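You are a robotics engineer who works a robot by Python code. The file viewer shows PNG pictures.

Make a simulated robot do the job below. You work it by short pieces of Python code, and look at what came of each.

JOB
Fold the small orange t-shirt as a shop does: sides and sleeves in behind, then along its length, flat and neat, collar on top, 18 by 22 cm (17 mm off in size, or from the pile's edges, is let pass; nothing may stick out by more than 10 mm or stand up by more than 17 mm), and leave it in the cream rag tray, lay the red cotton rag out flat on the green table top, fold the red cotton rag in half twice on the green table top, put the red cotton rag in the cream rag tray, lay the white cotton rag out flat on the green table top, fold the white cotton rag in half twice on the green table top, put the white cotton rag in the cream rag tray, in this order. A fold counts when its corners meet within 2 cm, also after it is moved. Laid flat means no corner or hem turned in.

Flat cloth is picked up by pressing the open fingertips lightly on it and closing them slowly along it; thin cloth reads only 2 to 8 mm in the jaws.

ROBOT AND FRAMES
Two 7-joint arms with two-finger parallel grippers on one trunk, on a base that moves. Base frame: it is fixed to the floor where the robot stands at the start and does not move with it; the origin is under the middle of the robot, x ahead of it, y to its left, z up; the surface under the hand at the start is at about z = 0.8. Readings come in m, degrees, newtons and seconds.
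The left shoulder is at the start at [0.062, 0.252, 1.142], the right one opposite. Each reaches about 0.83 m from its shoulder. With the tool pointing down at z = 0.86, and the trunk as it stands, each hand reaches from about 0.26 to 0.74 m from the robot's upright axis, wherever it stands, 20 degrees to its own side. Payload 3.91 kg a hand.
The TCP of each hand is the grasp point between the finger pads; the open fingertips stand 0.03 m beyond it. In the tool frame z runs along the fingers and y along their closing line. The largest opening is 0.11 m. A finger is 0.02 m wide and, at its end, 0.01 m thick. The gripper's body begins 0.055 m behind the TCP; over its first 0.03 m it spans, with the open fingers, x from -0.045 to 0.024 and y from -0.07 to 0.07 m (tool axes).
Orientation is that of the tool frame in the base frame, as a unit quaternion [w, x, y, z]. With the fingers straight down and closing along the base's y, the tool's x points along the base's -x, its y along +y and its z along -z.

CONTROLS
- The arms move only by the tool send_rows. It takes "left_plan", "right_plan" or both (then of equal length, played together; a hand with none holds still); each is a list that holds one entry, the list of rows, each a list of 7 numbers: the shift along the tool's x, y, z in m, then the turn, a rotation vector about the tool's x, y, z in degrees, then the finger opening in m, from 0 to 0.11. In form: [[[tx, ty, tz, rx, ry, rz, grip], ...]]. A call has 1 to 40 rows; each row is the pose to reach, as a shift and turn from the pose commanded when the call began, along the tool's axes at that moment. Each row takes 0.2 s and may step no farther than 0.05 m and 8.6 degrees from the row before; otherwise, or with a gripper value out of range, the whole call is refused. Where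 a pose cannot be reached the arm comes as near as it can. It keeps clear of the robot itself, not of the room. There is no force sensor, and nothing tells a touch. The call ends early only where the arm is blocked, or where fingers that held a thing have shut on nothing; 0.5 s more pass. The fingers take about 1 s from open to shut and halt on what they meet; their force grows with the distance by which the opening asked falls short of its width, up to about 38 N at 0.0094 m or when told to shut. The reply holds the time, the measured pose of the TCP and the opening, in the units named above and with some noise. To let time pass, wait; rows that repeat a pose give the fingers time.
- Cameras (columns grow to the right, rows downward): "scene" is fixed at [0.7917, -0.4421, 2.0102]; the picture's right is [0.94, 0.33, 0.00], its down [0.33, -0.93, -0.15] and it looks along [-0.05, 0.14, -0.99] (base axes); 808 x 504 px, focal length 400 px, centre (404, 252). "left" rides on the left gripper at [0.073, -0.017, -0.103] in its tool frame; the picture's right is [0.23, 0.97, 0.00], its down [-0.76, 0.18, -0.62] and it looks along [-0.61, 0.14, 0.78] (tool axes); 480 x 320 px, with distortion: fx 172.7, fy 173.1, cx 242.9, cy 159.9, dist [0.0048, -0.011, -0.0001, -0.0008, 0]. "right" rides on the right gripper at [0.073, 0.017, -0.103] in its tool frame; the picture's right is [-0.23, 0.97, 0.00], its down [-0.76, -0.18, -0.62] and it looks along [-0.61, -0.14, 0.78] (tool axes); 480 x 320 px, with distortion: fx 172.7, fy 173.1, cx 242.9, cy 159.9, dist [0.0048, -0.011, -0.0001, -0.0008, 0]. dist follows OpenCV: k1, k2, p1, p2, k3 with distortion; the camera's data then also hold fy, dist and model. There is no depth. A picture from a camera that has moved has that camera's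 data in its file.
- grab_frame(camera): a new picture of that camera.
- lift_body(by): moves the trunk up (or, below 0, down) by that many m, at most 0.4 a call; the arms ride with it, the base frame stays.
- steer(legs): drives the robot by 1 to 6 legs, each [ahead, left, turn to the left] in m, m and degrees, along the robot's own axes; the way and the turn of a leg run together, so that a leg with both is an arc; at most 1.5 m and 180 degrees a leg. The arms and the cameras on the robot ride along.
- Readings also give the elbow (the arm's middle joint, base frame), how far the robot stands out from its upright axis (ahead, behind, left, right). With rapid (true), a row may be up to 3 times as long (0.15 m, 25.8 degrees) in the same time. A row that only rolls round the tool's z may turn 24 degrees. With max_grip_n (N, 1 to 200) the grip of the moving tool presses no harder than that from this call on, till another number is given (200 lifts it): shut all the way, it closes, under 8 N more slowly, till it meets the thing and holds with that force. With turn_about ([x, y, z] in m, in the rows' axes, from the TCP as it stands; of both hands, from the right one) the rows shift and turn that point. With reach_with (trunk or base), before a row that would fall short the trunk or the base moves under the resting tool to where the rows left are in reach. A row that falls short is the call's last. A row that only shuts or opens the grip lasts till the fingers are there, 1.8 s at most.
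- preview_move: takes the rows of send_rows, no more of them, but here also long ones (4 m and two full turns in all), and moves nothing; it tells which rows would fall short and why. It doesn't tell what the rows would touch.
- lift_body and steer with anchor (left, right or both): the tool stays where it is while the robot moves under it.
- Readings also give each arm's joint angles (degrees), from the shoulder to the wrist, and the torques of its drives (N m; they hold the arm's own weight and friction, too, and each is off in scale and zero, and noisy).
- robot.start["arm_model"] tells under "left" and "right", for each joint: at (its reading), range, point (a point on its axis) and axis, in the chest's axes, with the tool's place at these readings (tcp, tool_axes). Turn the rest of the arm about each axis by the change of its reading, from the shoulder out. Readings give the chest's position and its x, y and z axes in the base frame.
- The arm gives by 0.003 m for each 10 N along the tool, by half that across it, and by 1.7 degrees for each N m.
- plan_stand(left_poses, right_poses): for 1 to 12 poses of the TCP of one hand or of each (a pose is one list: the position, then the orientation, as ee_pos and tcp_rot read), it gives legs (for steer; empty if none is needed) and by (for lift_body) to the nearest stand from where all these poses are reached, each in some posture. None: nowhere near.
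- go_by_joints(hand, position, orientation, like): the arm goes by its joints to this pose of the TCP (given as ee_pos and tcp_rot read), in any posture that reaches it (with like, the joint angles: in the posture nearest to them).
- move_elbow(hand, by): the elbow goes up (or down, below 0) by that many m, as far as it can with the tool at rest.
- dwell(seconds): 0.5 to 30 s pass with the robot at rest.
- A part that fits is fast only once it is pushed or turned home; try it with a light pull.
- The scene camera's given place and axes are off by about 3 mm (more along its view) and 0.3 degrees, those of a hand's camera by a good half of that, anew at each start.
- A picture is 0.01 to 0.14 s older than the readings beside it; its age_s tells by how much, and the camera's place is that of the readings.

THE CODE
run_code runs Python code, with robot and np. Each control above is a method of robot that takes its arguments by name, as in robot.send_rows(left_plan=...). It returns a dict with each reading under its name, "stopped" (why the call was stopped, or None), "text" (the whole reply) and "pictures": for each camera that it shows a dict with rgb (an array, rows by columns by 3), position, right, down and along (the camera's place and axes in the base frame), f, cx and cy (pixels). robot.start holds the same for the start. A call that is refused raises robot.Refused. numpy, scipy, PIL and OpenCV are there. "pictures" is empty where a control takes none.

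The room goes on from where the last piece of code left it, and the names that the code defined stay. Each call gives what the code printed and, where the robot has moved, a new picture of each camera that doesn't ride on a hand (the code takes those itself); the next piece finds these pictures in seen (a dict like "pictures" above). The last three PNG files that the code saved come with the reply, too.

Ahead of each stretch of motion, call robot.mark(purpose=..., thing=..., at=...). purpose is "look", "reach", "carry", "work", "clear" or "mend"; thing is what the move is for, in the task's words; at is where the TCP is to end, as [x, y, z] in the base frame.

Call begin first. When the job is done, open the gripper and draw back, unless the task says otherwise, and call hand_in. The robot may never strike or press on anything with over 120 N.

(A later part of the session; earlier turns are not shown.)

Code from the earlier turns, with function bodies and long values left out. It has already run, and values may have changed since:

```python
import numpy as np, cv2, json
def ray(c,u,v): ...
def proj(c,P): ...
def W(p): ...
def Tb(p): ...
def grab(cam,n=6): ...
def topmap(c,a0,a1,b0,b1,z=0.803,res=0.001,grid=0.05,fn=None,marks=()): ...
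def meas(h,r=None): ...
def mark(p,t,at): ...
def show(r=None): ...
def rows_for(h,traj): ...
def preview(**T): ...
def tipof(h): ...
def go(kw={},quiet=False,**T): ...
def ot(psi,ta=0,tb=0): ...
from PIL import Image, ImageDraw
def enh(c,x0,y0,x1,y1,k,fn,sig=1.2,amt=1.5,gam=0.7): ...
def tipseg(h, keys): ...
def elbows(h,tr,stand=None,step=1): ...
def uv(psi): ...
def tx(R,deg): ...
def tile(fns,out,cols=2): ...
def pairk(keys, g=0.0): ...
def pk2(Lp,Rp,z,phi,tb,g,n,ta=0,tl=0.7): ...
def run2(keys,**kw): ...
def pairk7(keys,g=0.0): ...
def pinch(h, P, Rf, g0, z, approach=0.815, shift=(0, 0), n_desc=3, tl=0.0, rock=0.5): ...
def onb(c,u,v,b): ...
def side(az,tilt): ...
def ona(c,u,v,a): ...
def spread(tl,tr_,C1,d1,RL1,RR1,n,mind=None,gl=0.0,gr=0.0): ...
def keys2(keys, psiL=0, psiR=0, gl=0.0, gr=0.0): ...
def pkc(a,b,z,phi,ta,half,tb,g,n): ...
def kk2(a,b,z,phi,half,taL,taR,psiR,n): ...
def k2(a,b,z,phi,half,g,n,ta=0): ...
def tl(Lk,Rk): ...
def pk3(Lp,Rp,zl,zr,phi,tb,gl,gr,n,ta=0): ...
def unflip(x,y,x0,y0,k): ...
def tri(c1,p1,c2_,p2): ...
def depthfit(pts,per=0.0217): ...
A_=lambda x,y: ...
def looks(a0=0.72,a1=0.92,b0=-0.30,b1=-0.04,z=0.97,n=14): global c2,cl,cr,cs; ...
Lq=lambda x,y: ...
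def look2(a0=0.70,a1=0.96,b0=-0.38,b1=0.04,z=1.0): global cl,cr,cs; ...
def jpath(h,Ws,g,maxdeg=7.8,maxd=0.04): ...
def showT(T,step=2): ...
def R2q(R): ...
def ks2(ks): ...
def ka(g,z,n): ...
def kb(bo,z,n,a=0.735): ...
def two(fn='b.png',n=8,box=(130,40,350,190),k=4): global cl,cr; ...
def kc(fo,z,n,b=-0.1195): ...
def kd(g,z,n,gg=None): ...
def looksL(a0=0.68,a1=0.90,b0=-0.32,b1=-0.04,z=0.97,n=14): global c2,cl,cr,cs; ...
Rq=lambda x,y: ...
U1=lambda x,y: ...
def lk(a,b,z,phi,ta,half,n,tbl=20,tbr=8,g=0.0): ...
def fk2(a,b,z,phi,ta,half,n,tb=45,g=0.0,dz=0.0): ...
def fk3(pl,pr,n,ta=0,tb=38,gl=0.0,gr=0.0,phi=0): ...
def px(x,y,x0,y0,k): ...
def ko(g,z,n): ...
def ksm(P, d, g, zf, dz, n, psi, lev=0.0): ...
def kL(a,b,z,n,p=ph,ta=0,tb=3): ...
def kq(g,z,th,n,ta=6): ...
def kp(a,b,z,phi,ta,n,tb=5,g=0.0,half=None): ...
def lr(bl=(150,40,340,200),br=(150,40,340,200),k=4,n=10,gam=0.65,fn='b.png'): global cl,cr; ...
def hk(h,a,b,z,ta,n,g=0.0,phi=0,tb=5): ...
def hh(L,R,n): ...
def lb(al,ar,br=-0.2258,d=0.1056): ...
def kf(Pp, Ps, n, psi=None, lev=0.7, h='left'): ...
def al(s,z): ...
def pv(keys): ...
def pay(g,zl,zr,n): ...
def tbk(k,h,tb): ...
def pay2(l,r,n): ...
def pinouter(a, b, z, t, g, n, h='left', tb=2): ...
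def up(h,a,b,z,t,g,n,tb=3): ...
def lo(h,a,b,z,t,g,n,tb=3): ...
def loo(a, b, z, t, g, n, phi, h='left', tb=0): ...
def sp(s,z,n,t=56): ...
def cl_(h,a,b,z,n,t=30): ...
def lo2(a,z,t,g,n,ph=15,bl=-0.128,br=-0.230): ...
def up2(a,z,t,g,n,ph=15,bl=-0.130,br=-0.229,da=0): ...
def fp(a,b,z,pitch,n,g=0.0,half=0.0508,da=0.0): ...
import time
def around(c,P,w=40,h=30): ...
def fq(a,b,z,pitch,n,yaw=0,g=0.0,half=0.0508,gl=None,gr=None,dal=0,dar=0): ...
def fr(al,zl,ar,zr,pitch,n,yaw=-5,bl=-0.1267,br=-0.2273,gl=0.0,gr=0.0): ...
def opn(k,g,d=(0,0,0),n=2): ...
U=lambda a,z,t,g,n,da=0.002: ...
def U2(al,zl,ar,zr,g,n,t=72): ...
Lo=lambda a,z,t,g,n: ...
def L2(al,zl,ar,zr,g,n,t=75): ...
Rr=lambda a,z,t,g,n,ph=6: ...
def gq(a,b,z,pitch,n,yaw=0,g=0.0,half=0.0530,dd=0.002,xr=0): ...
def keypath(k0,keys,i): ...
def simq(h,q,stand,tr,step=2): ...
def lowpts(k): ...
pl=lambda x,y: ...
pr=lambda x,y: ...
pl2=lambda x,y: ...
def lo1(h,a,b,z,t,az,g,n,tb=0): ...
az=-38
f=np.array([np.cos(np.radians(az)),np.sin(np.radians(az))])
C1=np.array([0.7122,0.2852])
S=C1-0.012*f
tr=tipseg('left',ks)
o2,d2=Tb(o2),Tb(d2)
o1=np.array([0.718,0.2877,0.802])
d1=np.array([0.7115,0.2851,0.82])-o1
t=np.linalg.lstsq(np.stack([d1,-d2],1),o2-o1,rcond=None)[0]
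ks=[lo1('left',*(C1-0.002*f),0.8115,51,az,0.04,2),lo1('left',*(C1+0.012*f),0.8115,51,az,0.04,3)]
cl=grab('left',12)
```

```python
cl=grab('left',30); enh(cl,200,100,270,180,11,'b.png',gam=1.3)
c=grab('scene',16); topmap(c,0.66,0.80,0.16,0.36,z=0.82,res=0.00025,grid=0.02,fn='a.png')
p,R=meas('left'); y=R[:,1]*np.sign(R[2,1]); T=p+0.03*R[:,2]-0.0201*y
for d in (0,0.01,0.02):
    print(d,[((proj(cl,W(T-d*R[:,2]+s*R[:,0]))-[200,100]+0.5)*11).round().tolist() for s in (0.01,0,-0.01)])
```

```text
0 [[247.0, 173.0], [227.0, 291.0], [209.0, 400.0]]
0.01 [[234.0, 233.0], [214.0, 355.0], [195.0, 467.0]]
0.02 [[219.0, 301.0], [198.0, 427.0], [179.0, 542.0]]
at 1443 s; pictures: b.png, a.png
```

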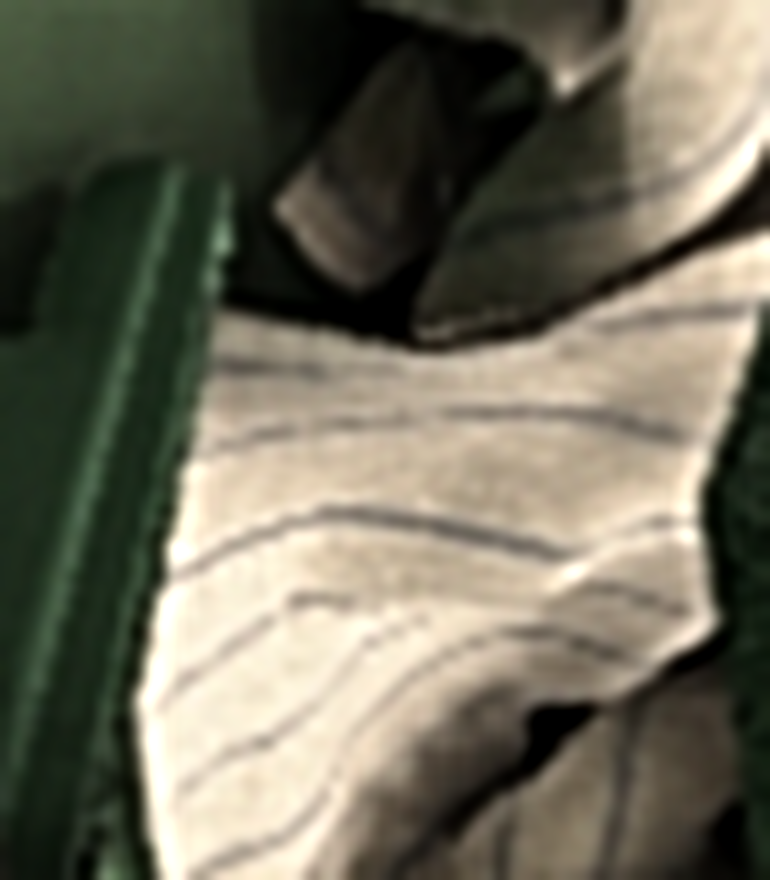

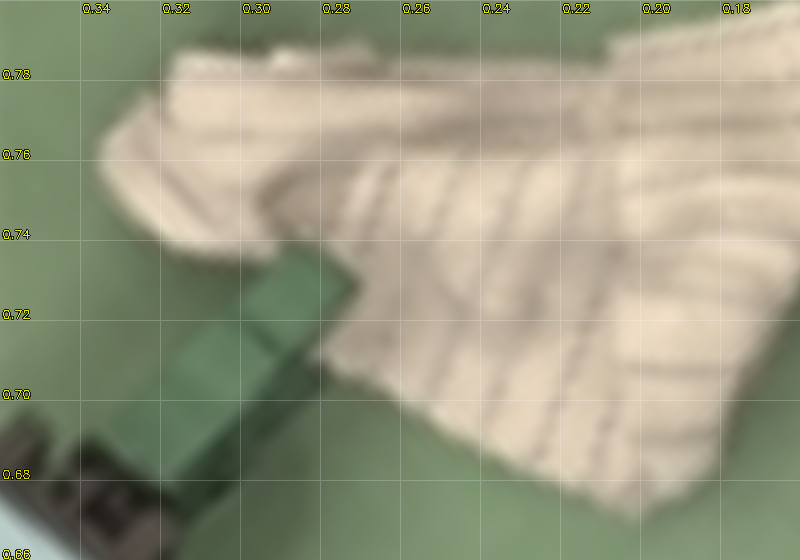

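```python
mark('mend','white cotton rag',(0.709,0.245,0.832))
RW=tx(ot(-23,0,0),0.7)
ks=[lo1('left',*(S-0.004*f),0.816,50,az,0.04,2),lo1('left',0.690,0.292,0.85,36,-20,0.04,4),lo1('left',0.690,0.275,0.868,20,5,0.04,5),((0.706,0.247,0.862),RW,0.04,9)]
tr=tipseg('left',ks)
t=robot.preview_move(left_plan=[rows_for('left',tr)])['text']; print(t[:100]); print([e[0] for e in elbows('left',tr,step=3)])
if 'every row' in t:
    go(left=tr); show()
    cl=grab('left',12); enh(cl,130,40,370,220,4,'b.png',gam=1.0)
    topmap(cl,0.65,0.78,0.17,0.33,0.81,0.0002,0.01,'a.png')
```

```text
every row is in reach
[[0.29, 0.41, 1.03], [0.28, 0.42, 1.05], [0.3, 0.41, 1.06], [0.33, 0.39, 1.07], [0.36, 0.36, 1.07], [0.38, 0.34, 1.07], [0.4, 0.32, 1.07], [0.4, 0.31, 1.07]]
left t 1447.9 tip [0.7077 0.2481 0.86  ] err mm [ 1.8  1.2 -2. ] deg [-0.   0.2  0.2] open 0.0403 q [100  36 -69  55  74 -92  -7] tq [22.13, 2.61, 5.79, 2.24]
t 1447.9 stopped None base [ 0.067 -0.119  0.3  ] chest [ 0.111 -0.122  1.155]
  left [0.708  0.2485 0.89  ] z [-0.01 -0.01 -1.  ] x [-0.92  0.39  0.  ] open 0.0403 q [99.9, 36.5, -68.6, 54.7, 73.6, -92.1, -7.3] elb [0.41 0.31 1.08]
  right [ 0.6631 -0.1462  1.0152] z [ 0.32  0.09 -0.94] x [-0.01 -1.   -0.09] open 0.0398 q [94.8, 5.3, -49.3, 82.4, 45.3, -107.9, -34.2] elb [ 0.45 -0.38  1.05]
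at 1448 s; pictures: scene, b.png, a.png
```

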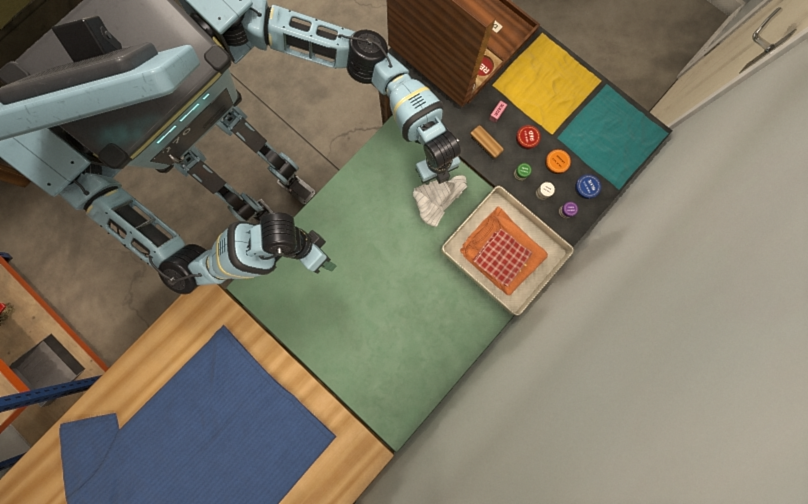

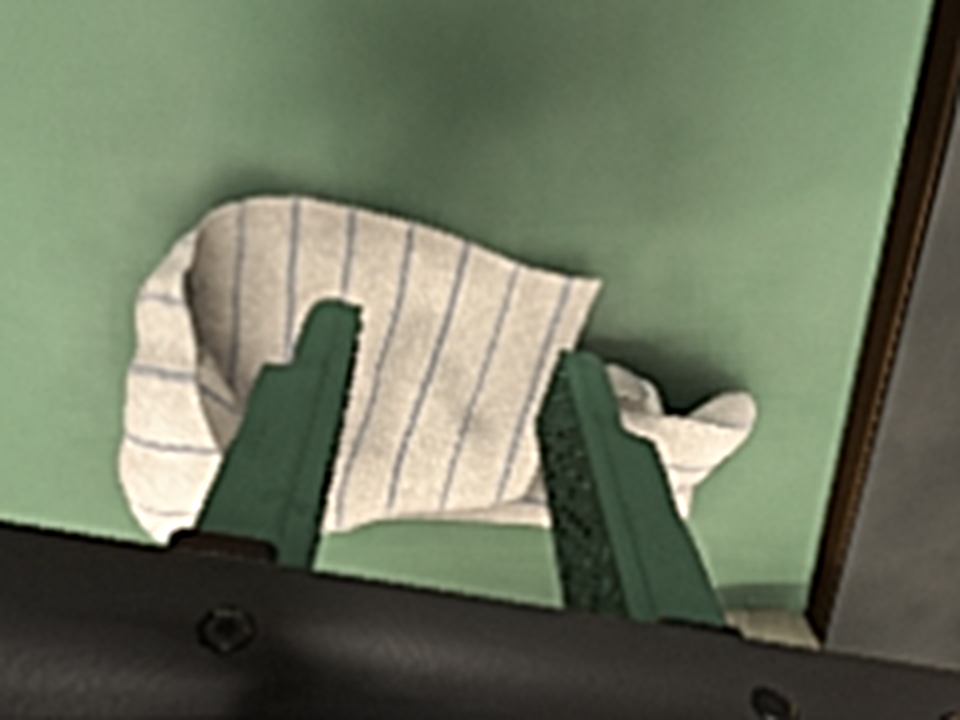

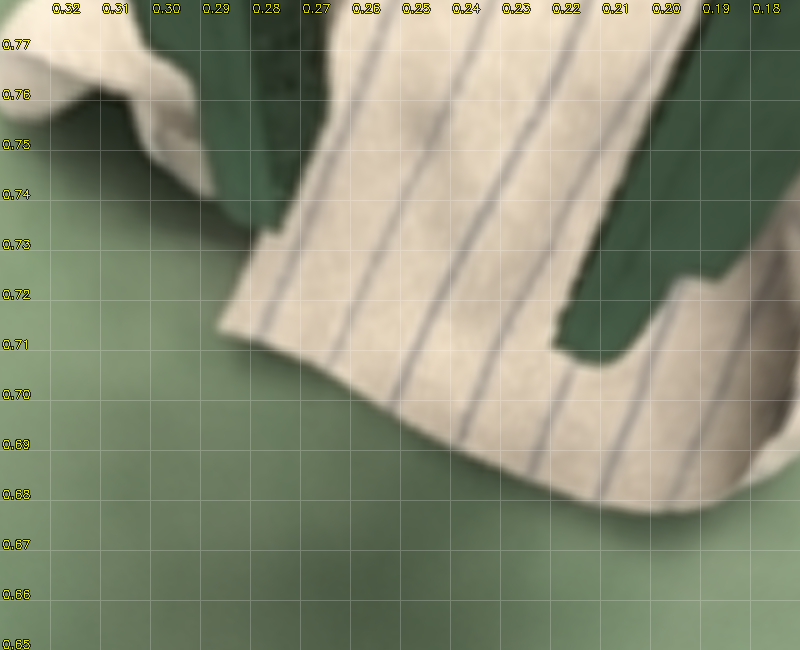

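```python
mark('reach','white cotton rag',(0.706,0.248,0.832))
tr=pinch('left',(0.7055,0.2475),RW,0.04,0.803,approach=0.825)
go(left=tr); show()
cl=grab('left',12); enh(cl,170,70,330,200,6,'b.png',gam=1.0)
```

```text
left t 1450.3 tip [0.7084 0.248  0.8051] err mm [2.8 0.4 2.1] deg [ 0.  -0.2 -0. ] open 0.0022 q [ 97  32 -69  45  71 -88 -11] tq [16.31, 3.05, 2.86, 2.01]
t 1450.3 stopped None base [ 0.067 -0.119  0.3  ] chest [ 0.111 -0.123  1.155]
  left [0.7098 0.2477 0.8351] z [-0.05  0.01 -1.  ] x [-0.92  0.39  0.05] open 0.0022 q [96.6, 31.6, -69.4, 45.4, 71.3, -88.5, -11.4] elb [0.41 0.28 1.06]
  right [ 0.6629 -0.1467  1.0152] z [ 0.32  0.09 -0.94] x [-0.01 -1.   -0.09] open 0.0398 q [94.8, 5.3, -49.3, 82.4, 45.3, -107.8, -34.2] elb [ 0.45 -0.38  1.05]
at 1450 s; pictures: scene, b.png
```

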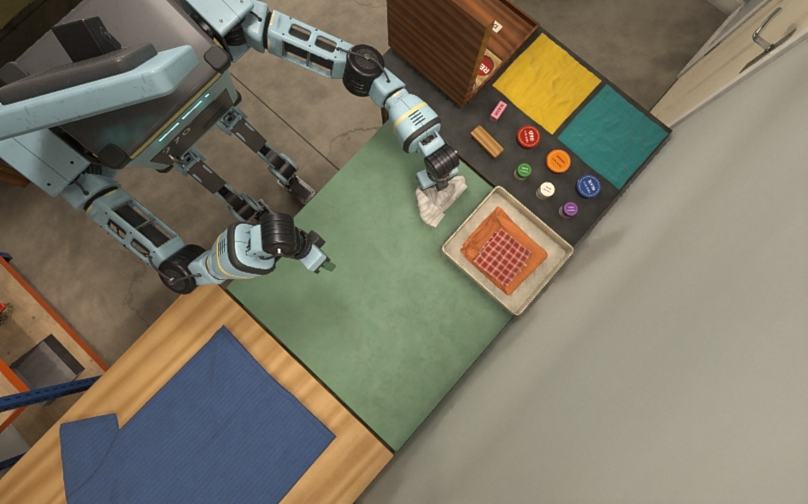

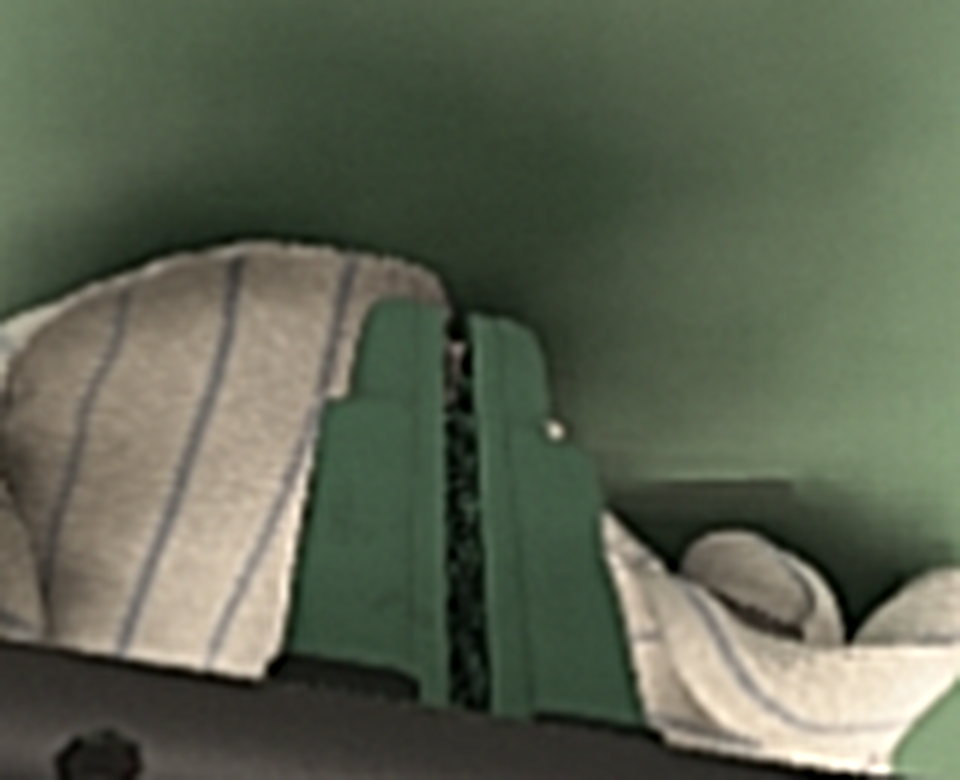

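```python
Lk=[((0.703,0.243,0.86),ot(-23,2,0),0.0,3),((0.685,0.20,0.98),ot(-20,12,0),0.0,4),((0.675,0.09,1.11),ot(-10,28,0),0.0,5),((0.68,-0.06,1.20),ot(0,42,0),0.0,5)]
Rk=[((0.62,-0.20,0.975),side(70,35),0.044,6),((0.575,-0.22,0.985),side(48,70),0.044,8)]
L=tipseg('left',Lk); R_=tipseg('right',Rk)
r=preview(left=L,right=R_)
if 'every row' in r['text']:
    mark('carry','white cotton rag',(0.66,-0.06,1.22))
    go(left=L,right=R_); show(); time.sleep(2.6)
    cl=grab('left',6); cr=grab('right',6); c=grab('scene',6)
    enh(cl,0,0,480,320,2,'l.png',gam=0.9); enh(cr,0,0,480,320,2,'r.png',gam=0.9); tile(['l.png','r.png'],'b.png')
    topmap(c,0.55,0.85,-0.22,0.08,z=0.98,res=0.0005,fn='a.png')
```

```text
every row is in reach
left t 1454.2 tip [ 0.6833 -0.0587  1.198 ] err mm [ 3.2  1.3 -2.1] deg [-0.  -0.2  0.1] open 0.0022 q [ 125   16  -64   90   58 -103   62] tq [19.82, 1.33, 6.75, 0.08]
right t 1454.2 tip [ 0.5778 -0.2192  0.984 ] err mm [ 2.8  0.9 -0.9] deg [-0.1  0.4 -0.1] open 0.0427 q [ 43  27 -17 131  49 -63  -5] tq [8.76, 4.01, 3.88, 3.56]
t 1454.2 stopped None base [ 0.067 -0.119  0.3  ] chest [ 0.112 -0.122  1.155]
  left [ 0.6631 -0.0587  1.2202] z [ 0.67  0.   -0.74] x [-0.74 -0.   -0.67] open 0.0022 q [125.2, 16.3, -64.2, 89.6, 57.5, -103.1, 62.3] elb [0.45 0.2  1.21]
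  right [ 0.5589 -0.2401  0.9944] z [ 0.63  0.7  -0.35] x [-0.24 -0.25 -0.94] open 0.0427 q [43.3, 26.9, -16.6, 130.8, 49.3, -63.4, -4.8] elb [ 0.25 -0.52  0.87]
at 1457 s; pictures: scene, b.png, a.png
```

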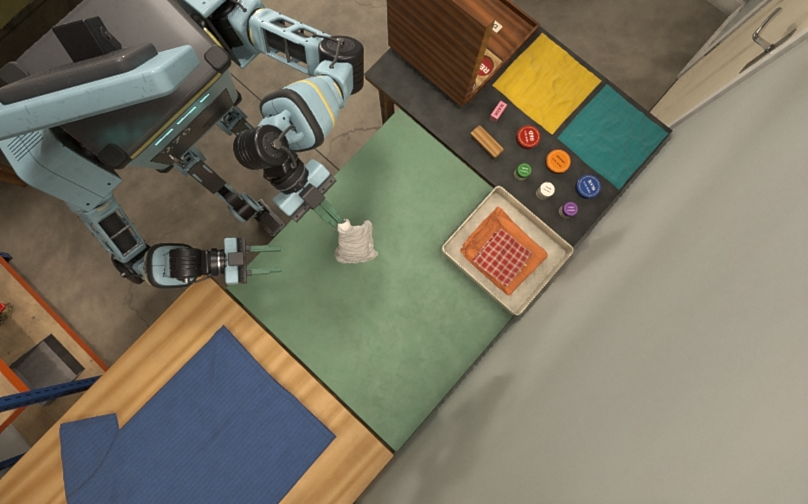

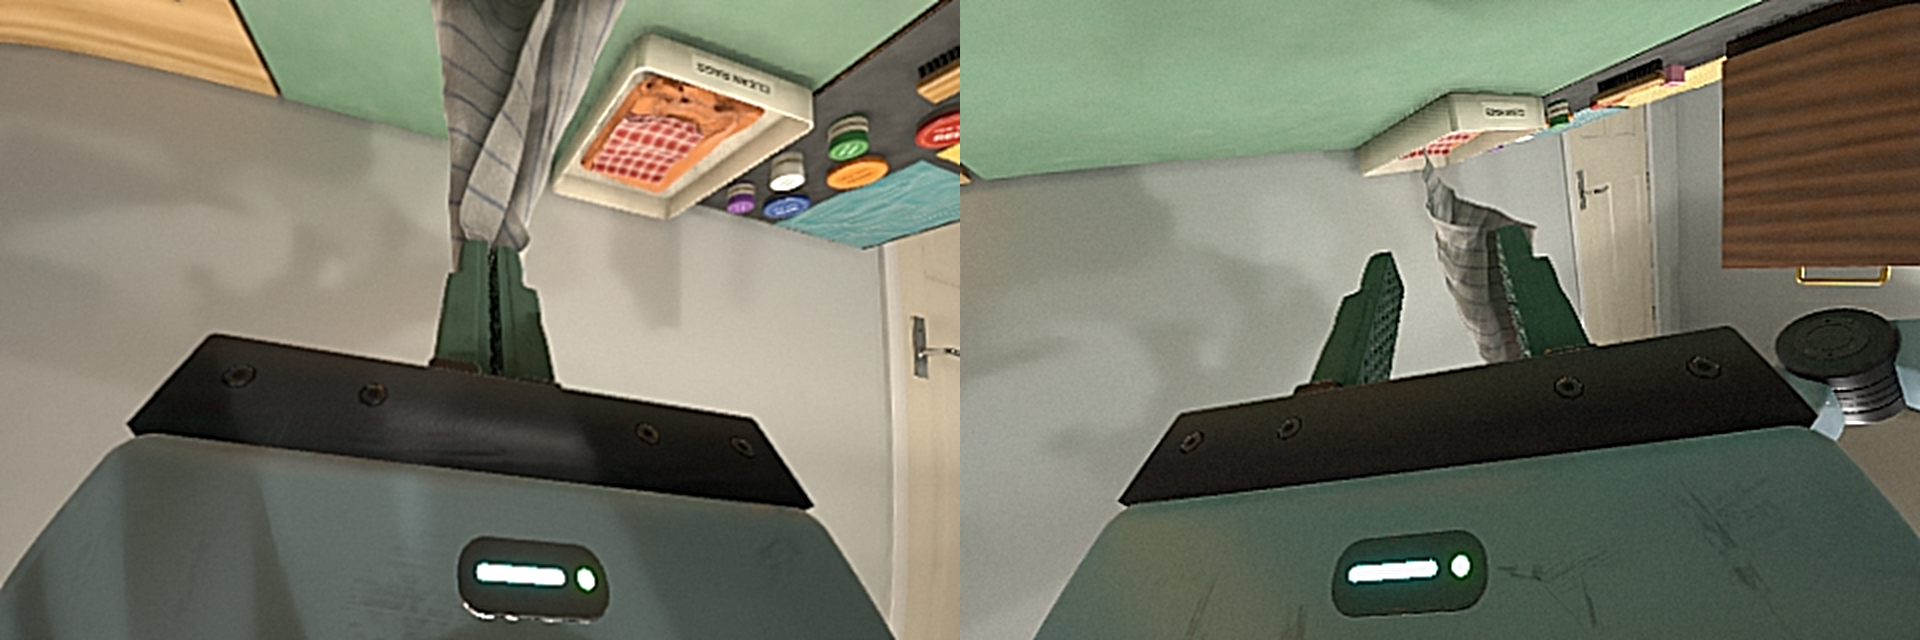

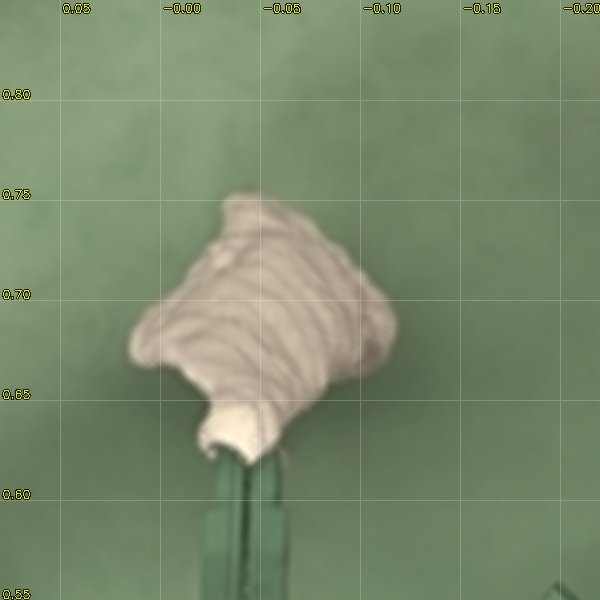

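```python
cr=grab('right',20); cl=grab('left',12)
enh(cr,200,65,320,190,7,'a.png',gam=0.7); Image.open('a.png').rotate(180).save('a.png')
enh(cl,200,0,330,140,6,'b.png',gam=0.7); Image.open('b.png').rotate(180).save('b.png')
print(Tb(cr['position']),Tb(cl['position']))
```

```text
[ 0.4651 -0.3187  0.9619] [ 0.5388 -0.0761  1.2482]
at 1459 s; pictures: a.png, b.png
```

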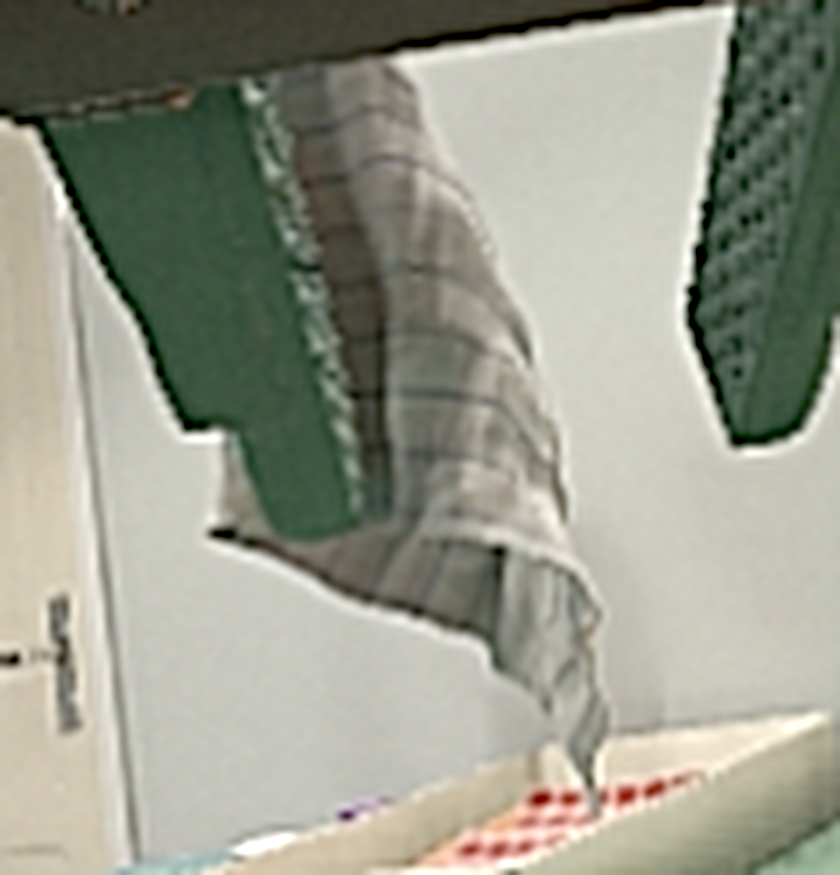

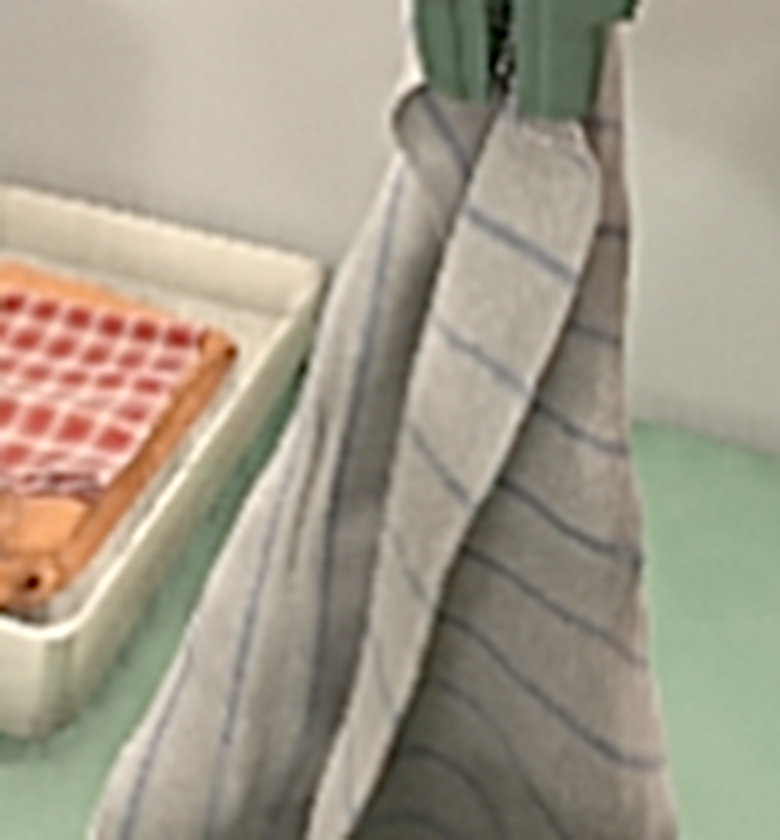

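```python
L=tipseg('left',[((0.68,-0.06,1.19),ot(0,27,0),0.0,8)])
R_=tipseg('right',[((0.585,-0.14,1.04),side(35,72),0.044,8)])
r=preview(left=L,right=R_)
if 'every row' in r['text']:
    mark('reach','white cotton rag',(0.63,-0.08,1.0))
    go(left=L,right=R_); show(); time.sleep(2.6)
    cl=grab('left',10); cr=grab('right',10); c=grab('scene',6)
    enh(cr,170,40,350,190,5,'a.png',gam=0.7); Image.open('a.png').rotate(180).save('a.png')
    enh(cl,180,0,360,140,5,'b.png',gam=0.7); Image.open('b.png').rotate(180).save('b.png')
    print(Tb(cr['position']),Tb(cl['position']))
```

```text
every row is in reach
left t 1460.9 tip [ 0.6832 -0.0584  1.1889] err mm [ 3.1  1.7 -1.1] deg [-0.2 -0.3 -0.1] open 0.0022 q [ 130   13  -69   75   73 -104   57] tq [20.09, 1.81, 6.59, 0.29]
right t 1460.9 tip [ 0.5881 -0.138   1.039 ] err mm [ 3.1  2.  -0.9] deg [-0.   0.4 -0. ] open 0.0427 q [ 52   8 -30 133  16 -78  12] tq [8.93, -1.8, 2.62, 3.08]
t 1460.9 stopped None base [ 0.067 -0.119  0.3  ] chest [ 0.111 -0.122  1.157]
  left [ 0.6695 -0.0583  1.2156] z [ 0.46 -0.   -0.89] x [-0.89  0.   -0.46] open 0.0022 q [130.2, 13.3, -68.6, 74.9, 72.8, -103.8, 57.2] elb [0.45 0.18 1.24]
  right [ 0.5648 -0.1544  1.0484] z [ 0.78  0.55 -0.31] x [-0.26 -0.18 -0.95] open 0.0427 q [52.1, 7.5, -29.5, 132.6, 15.9, -77.9, 11.8] elb [ 0.3  -0.4   0.86]
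[ 0.4569 -0.21    1.0115] [ 0.557  -0.0753  1.2739]
at 1461 s; pictures: scene, a.png, b.png
```

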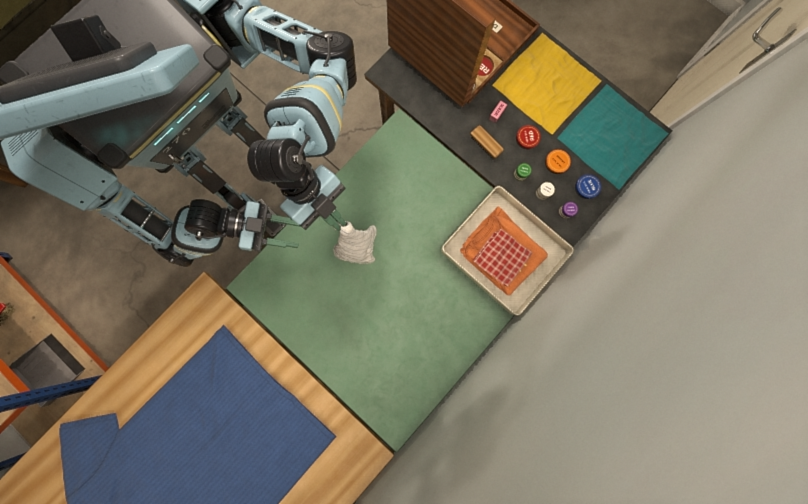

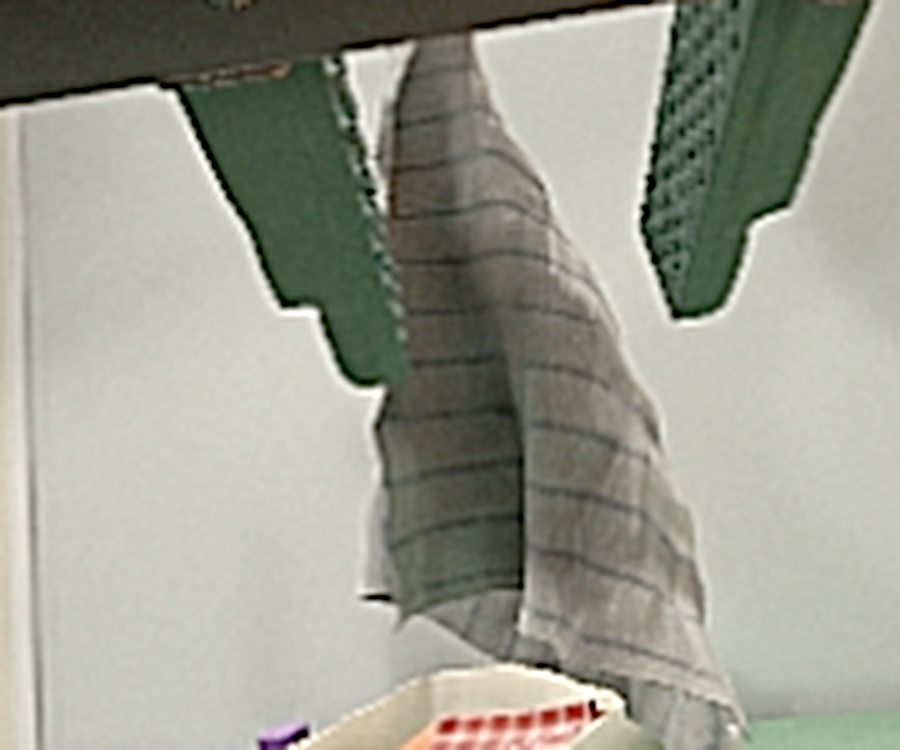

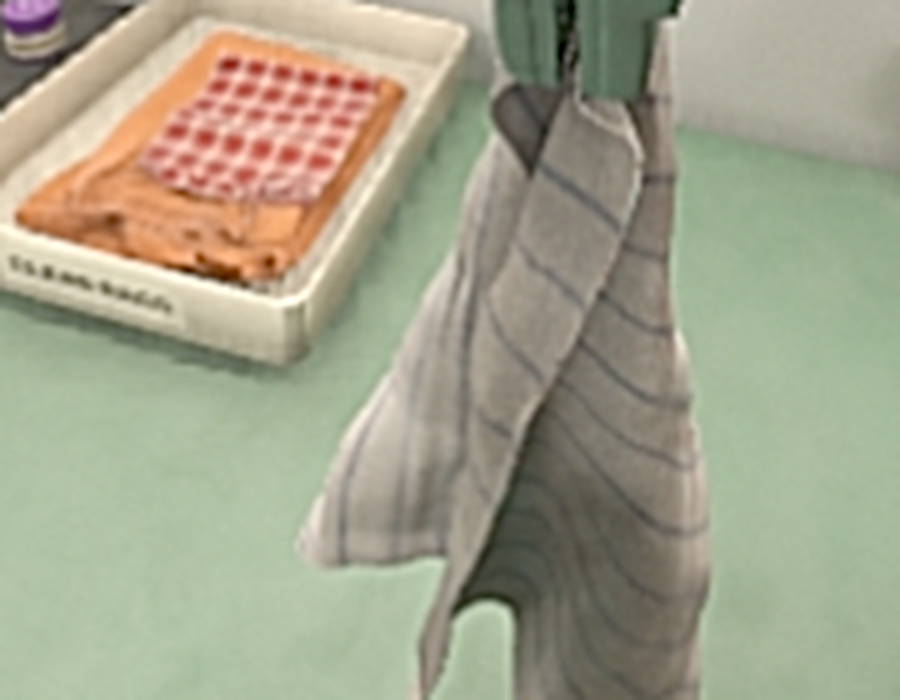

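```python
pr=lambda x,y:(350-x/5-0.5,190-y/5-0.5); pl=lambda x,y:(360-x/5-0.5,140-y/5-0.5)
print('c2',tri(cl,pl(420,700),cr,pr(395,630)))
print('valley',tri(cl,pl(480,597),cr,pr(520,590)),tri(cl,pl(452,612),cr,pr(480,592)))
print('c4',tri(cl,pl(300,545),cr,pr(360,597)))
for P in [(0.62,-0.035,0.98),(0.64,-0.04,0.98),(0.66,-0.04,0.98)]:
    print(P,((np.array([360,140])-proj(cl,W(np.array(P)))-0.5)*5).round(),((np.array([350,190])-proj(cr,W(np.array(P)))-0.5)*5).round())
```

```text
c2 (array([ 0.6676, -0.0358,  0.9772]), np.float64(0.0107))
valley (array([ 0.7007, -0.0489,  0.9753]), np.float64(0.003)) (array([ 0.6929, -0.0414,  0.9781]), np.float64(0.0004))
c4 (array([0.6957, 0.0078, 0.982 ]), np.float64(0.0))
(0.62, -0.035, 0.98) [317. 960.] [283. 665.]
(0.64, -0.04, 0.98) [374. 851.] [357. 637.]
(0.66, -0.04, 0.98) [406. 748.] [406. 616.]
at 1461 s; pictures: none, as the robot has not moved
```

```python
X2=np.array([0.656,-0.037,0.977])
for az_,tl_ in ((5,86),(12,86),(20,86)):
    RR=side(az_,tl_); z=RR[:,2]
    R_=tipseg('right',[((0.60,-0.085,1.01),side(az_+12,80),0.036,4),(X2+[0,0.002,0.012]-0.03*z,RR,0.032,4),(X2+[0,0.002,0.012]+0.016*z,RR,0.032,3)])
    print(az_,robot.preview_move(right_plan=[rows_for('right',R_)])['text'][:150], elbows('right',R_,step=5)[-1])
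```

```text
5 every row is in reach ([0.29, -0.27, 0.86], 0, [52, -13, -47, 96, -50, -59, 48])
12 every row is in reach ([0.27, -0.27, 0.85], 0, [48, -13, -42, 99, -42, -51, 38])
20 every row is in reach ([0.26, -0.28, 0.85], 0, [46, -13, -37, 102, -28, -44, 25])
at 1461 s; pictures: scene
```

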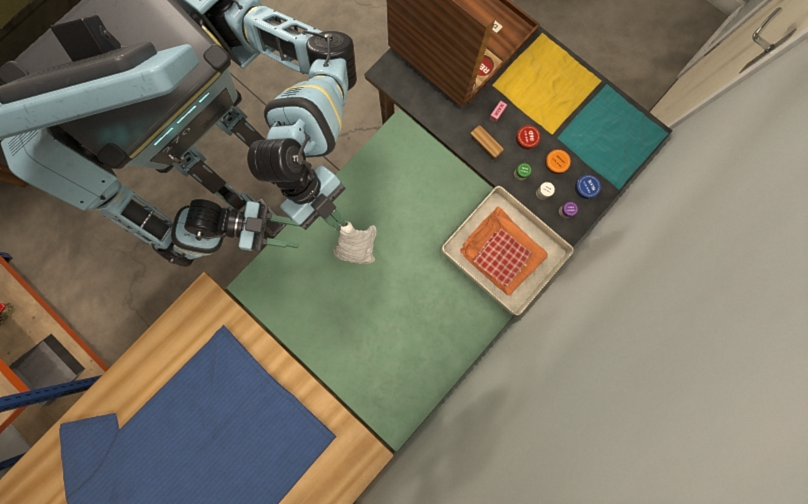

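```python
RR=side(5,86); z=RR[:,2]; off=np.array([-0.003,-0.002,0.001])
R_=tipseg('right',[((0.60,-0.085,1.01),side(17,80),0.036,4),(X2+off+[0,0.003,0.012]-0.03*z,RR,0.032,4)])
crA=cr
go(right=R_); show(); time.sleep(1.0)
cl=grab('left',10); cr=grab('right',10)
enh(cr,170,70,310,190,6,'a.png',gam=0.7); Image.open('a.png').rotate(180).save('a.png')
enh(cl,200,0,340,100,6,'b.png',gam=0.7); Image.open('b.png').rotate(180).save('b.png')
print(((np.array([310,190])-proj(cr,W(X2))-0.5)*6).round())
```

```text
right t 1463.3 tip [ 0.626  -0.0371  0.9906] err mm [ 2.8  1.5 -1.4] deg [ 0.1  0.2 -0.1] open 0.0329 q [ 48 -11 -52 103 -52 -65  48] tq [8.31, -10.43, 1.3, 5.04]
t 1463.3 stopped None base [ 0.067 -0.119  0.3  ] chest [ 0.112 -0.122  1.156]
  left [ 0.6694 -0.0585  1.2151] z [ 0.46 -0.   -0.89] x [-0.89 -0.   -0.46] open 0.0022 q [130.3, 13.3, -68.5, 74.9, 72.9, -103.8, 57.2] elb [0.45 0.18 1.24]
  right [ 0.5962 -0.0397  0.9928] z [ 0.99  0.08 -0.07] x [-0.07 -0.   -1.  ] open 0.0329 q [47.8, -11.3, -52.3, 103.2, -51.6, -64.6, 48.2] elb [ 0.27 -0.29  0.86]
[431. 495.]
at 1463 s; pictures: scene, a.png, b.png
```

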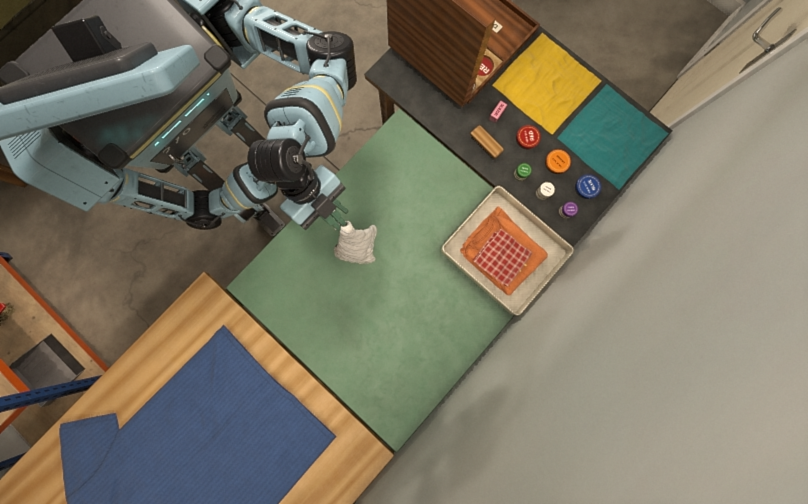

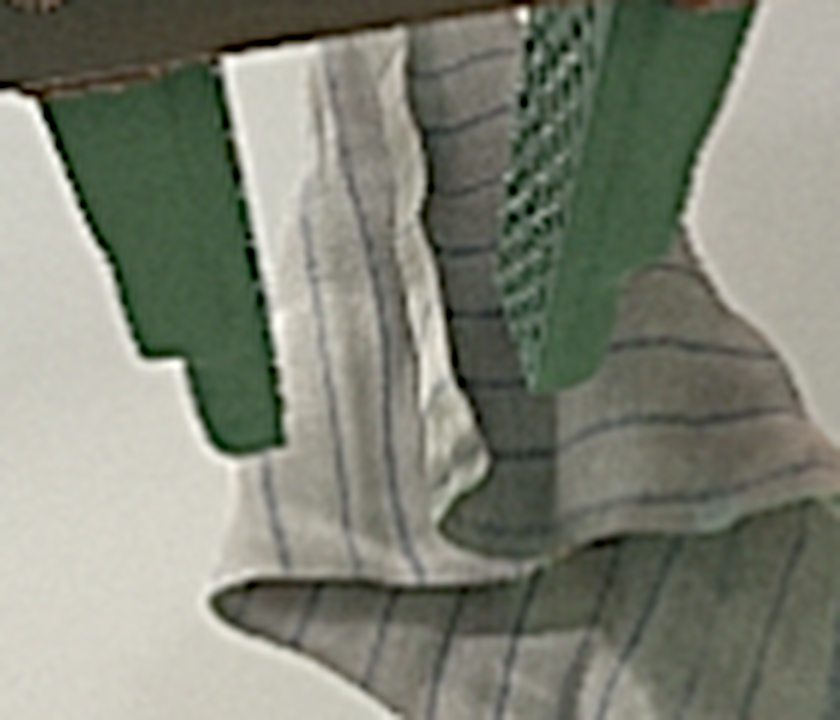

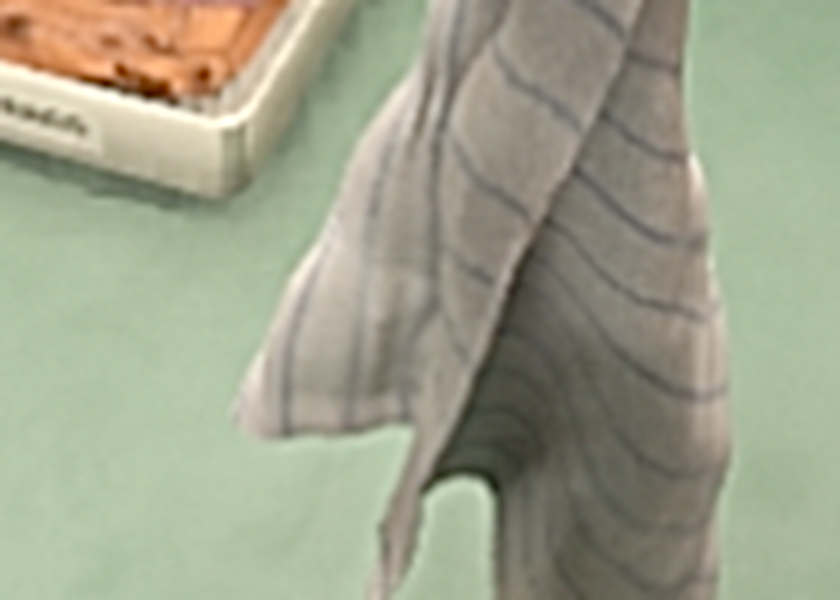

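```python
pr2=lambda x,y:(310-x/6-0.5,190-y/6-0.5)
X,e=tri(crA,pr(395,630),cr,pr2(490,463)); print('c2',X,e)
print('hem up',tri(crA,pr(375,425),cr,pr2(425,195)),tri(crA,pr(385,490),cr,pr2(435,265)))
print('bottom',tri(crA,pr(480,592),cr,pr2(440,530)))
print('flute nose',tri(crA,pr(520,640),cr,pr2(620,535)),tri(crA,pr(560,668),cr,pr2(720,530)))
p,R=meas('right'); print('in tool',R.T@(X-(p+0.03*R[:,2])))
```

```text
c2 [ 0.6479 -0.0465  0.9782] 0.0021
hem up (array([ 0.6489, -0.049 ,  1.0289]), np.float64(0.0007)) (array([ 0.6492, -0.0477,  1.013 ]), np.float64(0.0019))
bottom (array([ 0.6947, -0.0391,  0.9795]), np.float64(0.0041))
flute nose (array([ 0.6718, -0.0669,  0.9677]), np.float64(0.0013)) (array([ 0.6643, -0.0816,  0.9624]), np.float64(0.0003))
in tool [ 0.0108 -0.0112  0.0219]
at 1463 s; pictures: none, as the robot has not moved
```

```python
RR=side(8,87); z=RR[:,2]; off=np.array([-0.0028,-0.0015,0.0012])
T0=X+off+[0,0.001,0.0125]
R_=tipseg('right',[(T0-0.014*z,RR,0.028,2),(T0+0.017*z,RR,0.028,3)])
go(right=R_)
cr=grab('right',10); enh(cr,170,70,310,190,6,'a.png',gam=0.7); Image.open('a.png').rotate(180).save('a.png')
cl=grab('left',10); enh(cl,200,0,340,100,6,'b.png',gam=0.7); Image.open('b.png').rotate(180).save('b.png')
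```

```text
right t 1464.7 tip [ 0.6643 -0.0438  0.9894] err mm [ 2.4  1.1 -1.5] deg [ 0.2  0.2 -0.4] open 0.0278 q [ 51  -9 -48  99 -46 -58  49] tq [10.31, -9.57, 1.7, 4.74]
at 1465 s; pictures: scene, a.png, b.png
```

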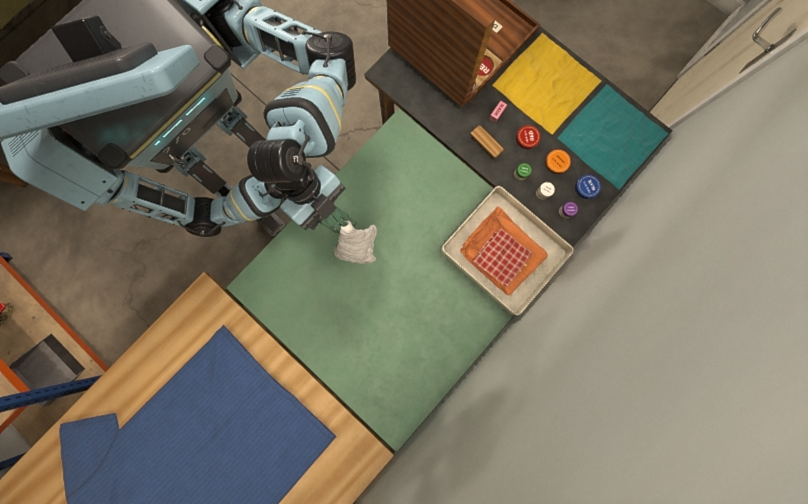

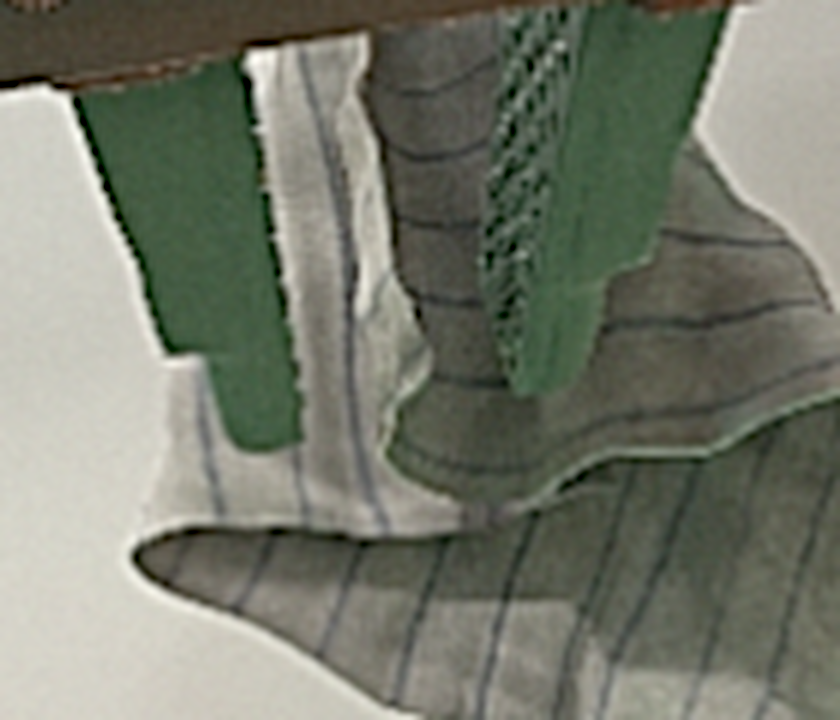

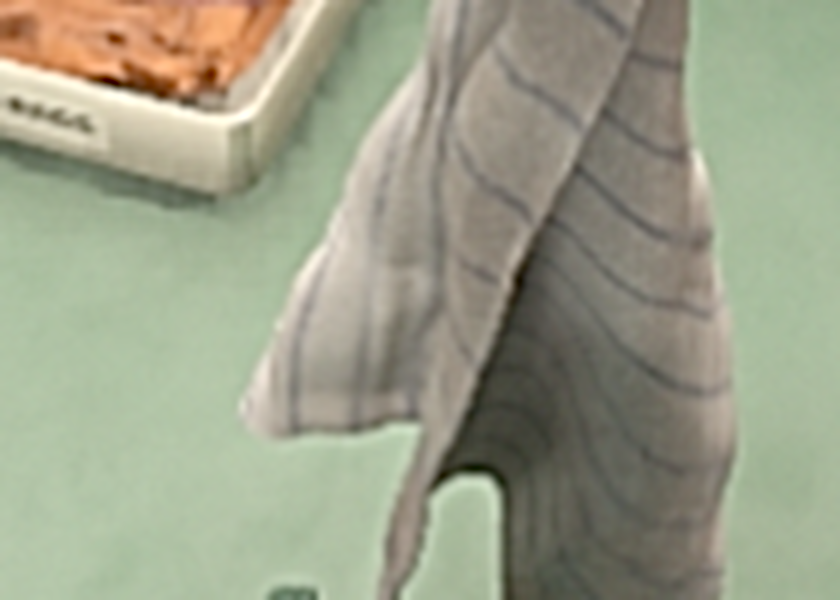

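```python
print(((np.array([310,190])-proj(cr,W(X))-0.5)*6).round())
T1=T0+0.018*z
R_=tipseg('right',[(T1,RR,0.016,1),(T1+[0,0,0.0005],side(8,87.3),0.005,2),(T1,RR,0.0,3)])
go(right=R_); show()
cr=grab('right',10); enh(cr,170,70,310,190,6,'a.png',gam=0.7); Image.open('a.png').rotate(180).save('a.png')
print(tipof('left'),tipof('right'),np.linalg.norm(tipof('left')-tipof('right')))
```

```text
[427. 362.]
right t 1466.7 tip [ 0.6659 -0.0434  0.9896] err mm [ 3.   1.2 -1.2] deg [ 0.2  0.2 -0.2] open 0.0019 q [ 52  -9 -48  99 -46 -58  49] tq [9.5, -9.6, 1.68, 5.15]
t 1466.7 stopped None base [ 0.067 -0.119  0.3  ] chest [ 0.112 -0.122  1.156]
  left [ 0.6694 -0.0582  1.2152] z [ 0.45  0.   -0.89] x [-0.89  0.   -0.45] open 0.0022 q [130.4, 13.0, -68.6, 74.4, 73.0, -104.2, 56.8] elb [0.45 0.18 1.24]
  right [ 0.6362 -0.0475  0.9913] z [ 0.99  0.14 -0.06] x [-0.06 -0.   -1.  ] open 0.0019 q [51.5, -9.4, -48.4, 99.0, -46.2, -57.8, 48.6] elb [ 0.29 -0.3   0.86]
[ 0.68 -0.06  1.19] [ 0.6629 -0.0445  0.991 ] 0.20037573492885863
at 1467 s; pictures: scene, a.png
```

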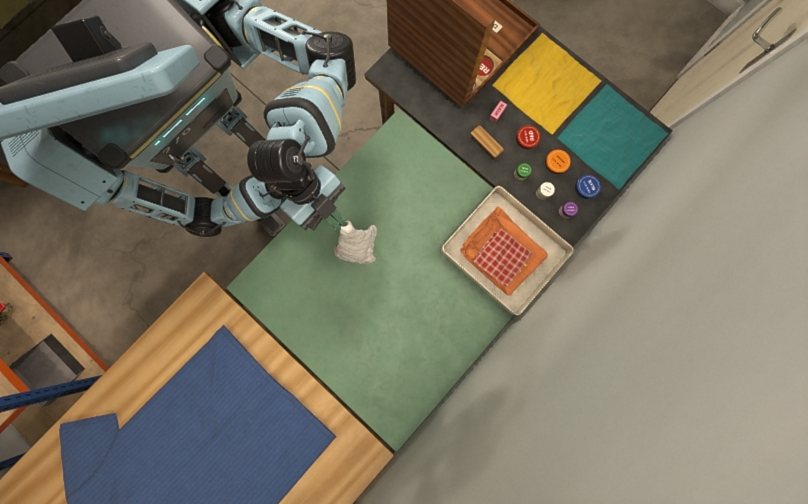

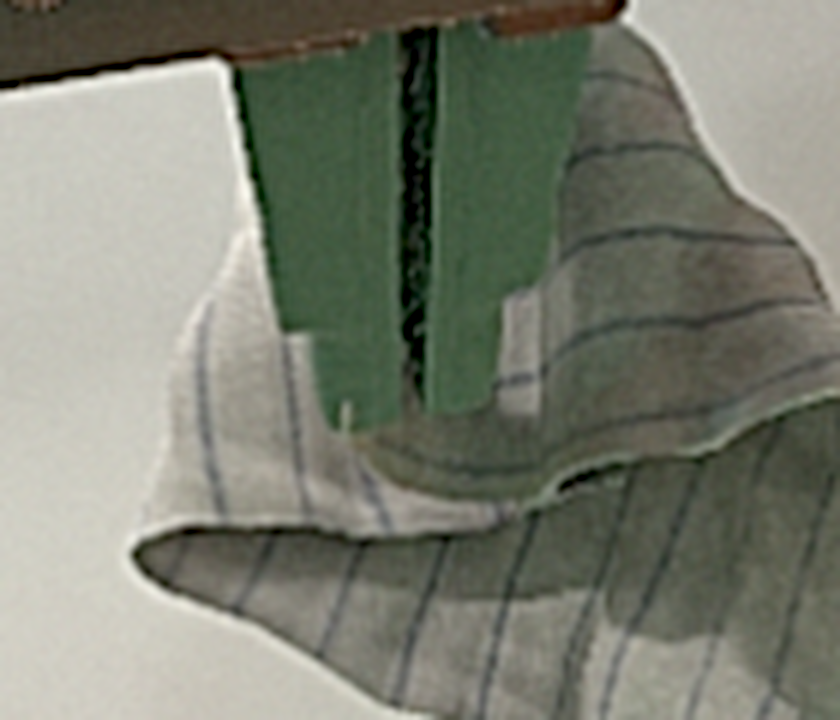

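```python
RLs=tx(ot(0,36,0),0.7); RRs=hk('right',0,0,0,42,1,phi=8,tb=0)[1]
L,R_=spread(tipof('left'),tipof('right'),(0.765,-0.12,1.125),(0,0.203,0),RLs,RRs,16,mind=0.012)
r=preview(left=L,right=R_)
print(elbows('left',L,step=8),elbows('right',R_,step=8))
if 'every row' in r['text']:
    mark('work','white cotton rag',(0.745,-0.12,1.15))
    go(left=L,right=R_); show(); time.sleep(2.6)
    cl=grab('left',6); cr=grab('right',6); c=grab('scene',8)
    enh(cl,0,0,480,320,2,'l.png',gam=0.9); enh(cr,0,0,480,320,2,'r.png',gam=0.9); tile(['l.png','r.png'],'b.png')
    topmap(c,0.62,0.90,-0.32,0.08,z=1.0,res=0.0005,fn='a.png')
```

```text
every row is in reach
[([0.44, 0.18, 1.24], 0, [132, 12, -68, 73, 73, -104, 56]), ([0.45, 0.2, 1.22], 0, [129, 17, -70, 73, 68, -96, 51]), ([0.45, 0.21, 1.19], 0, [124, 17, -73, 72, 62, -88, 51])] [([0.3, -0.31, 0.86], 0, [53, -6, -48, 103, -41, -60, 42]), ([0.41, -0.44, 0.97], 0, [81, 15, -42, 106, 19, -81, -13]), ([0.46, -0.43, 1.1], 0, [106, 14, -45, 81, 39, -97, -55])]
left t 1470.4 tip [ 0.7678 -0.0178  1.1227] err mm [ 2.9  0.6 -2.3] deg [0.1 0.1 0.2] open 0.0022 q [122  18 -72  72  61 -89  51] tq [21.87, 1.74, 7.1, 1.01]
right t 1470.4 tip [ 0.7676 -0.2206  1.1232] err mm [ 2.7  0.9 -1.7] deg [-0.   0.3  0.2] open 0.0019 q [108  16 -51  80  44 -93 -52] tq [16.86, -0.68, 6.28, 1.46]
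t 1470.4 stopped None base [ 0.067 -0.119  0.3  ] chest [ 0.112 -0.122  1.155]
  left [ 0.7502 -0.0176  1.147 ] z [ 0.59 -0.01 -0.81] x [-0.81 -0.   -0.59] open 0.0022 q [122.1, 17.7, -71.7, 72.4, 61.0, -88.6, 50.6] elb [0.45 0.2  1.19]
  right [ 0.7478 -0.2234  1.1456] z [ 0.66  0.09 -0.75] x [ 0.14 -0.99 -0.  ] open 0.0019 q [108.1, 15.5, -50.7, 79.7, 43.7, -93.2, -52.0] elb [ 0.46 -0.44  1.12]
at 1472 s; pictures: scene, b.png, a.png
```

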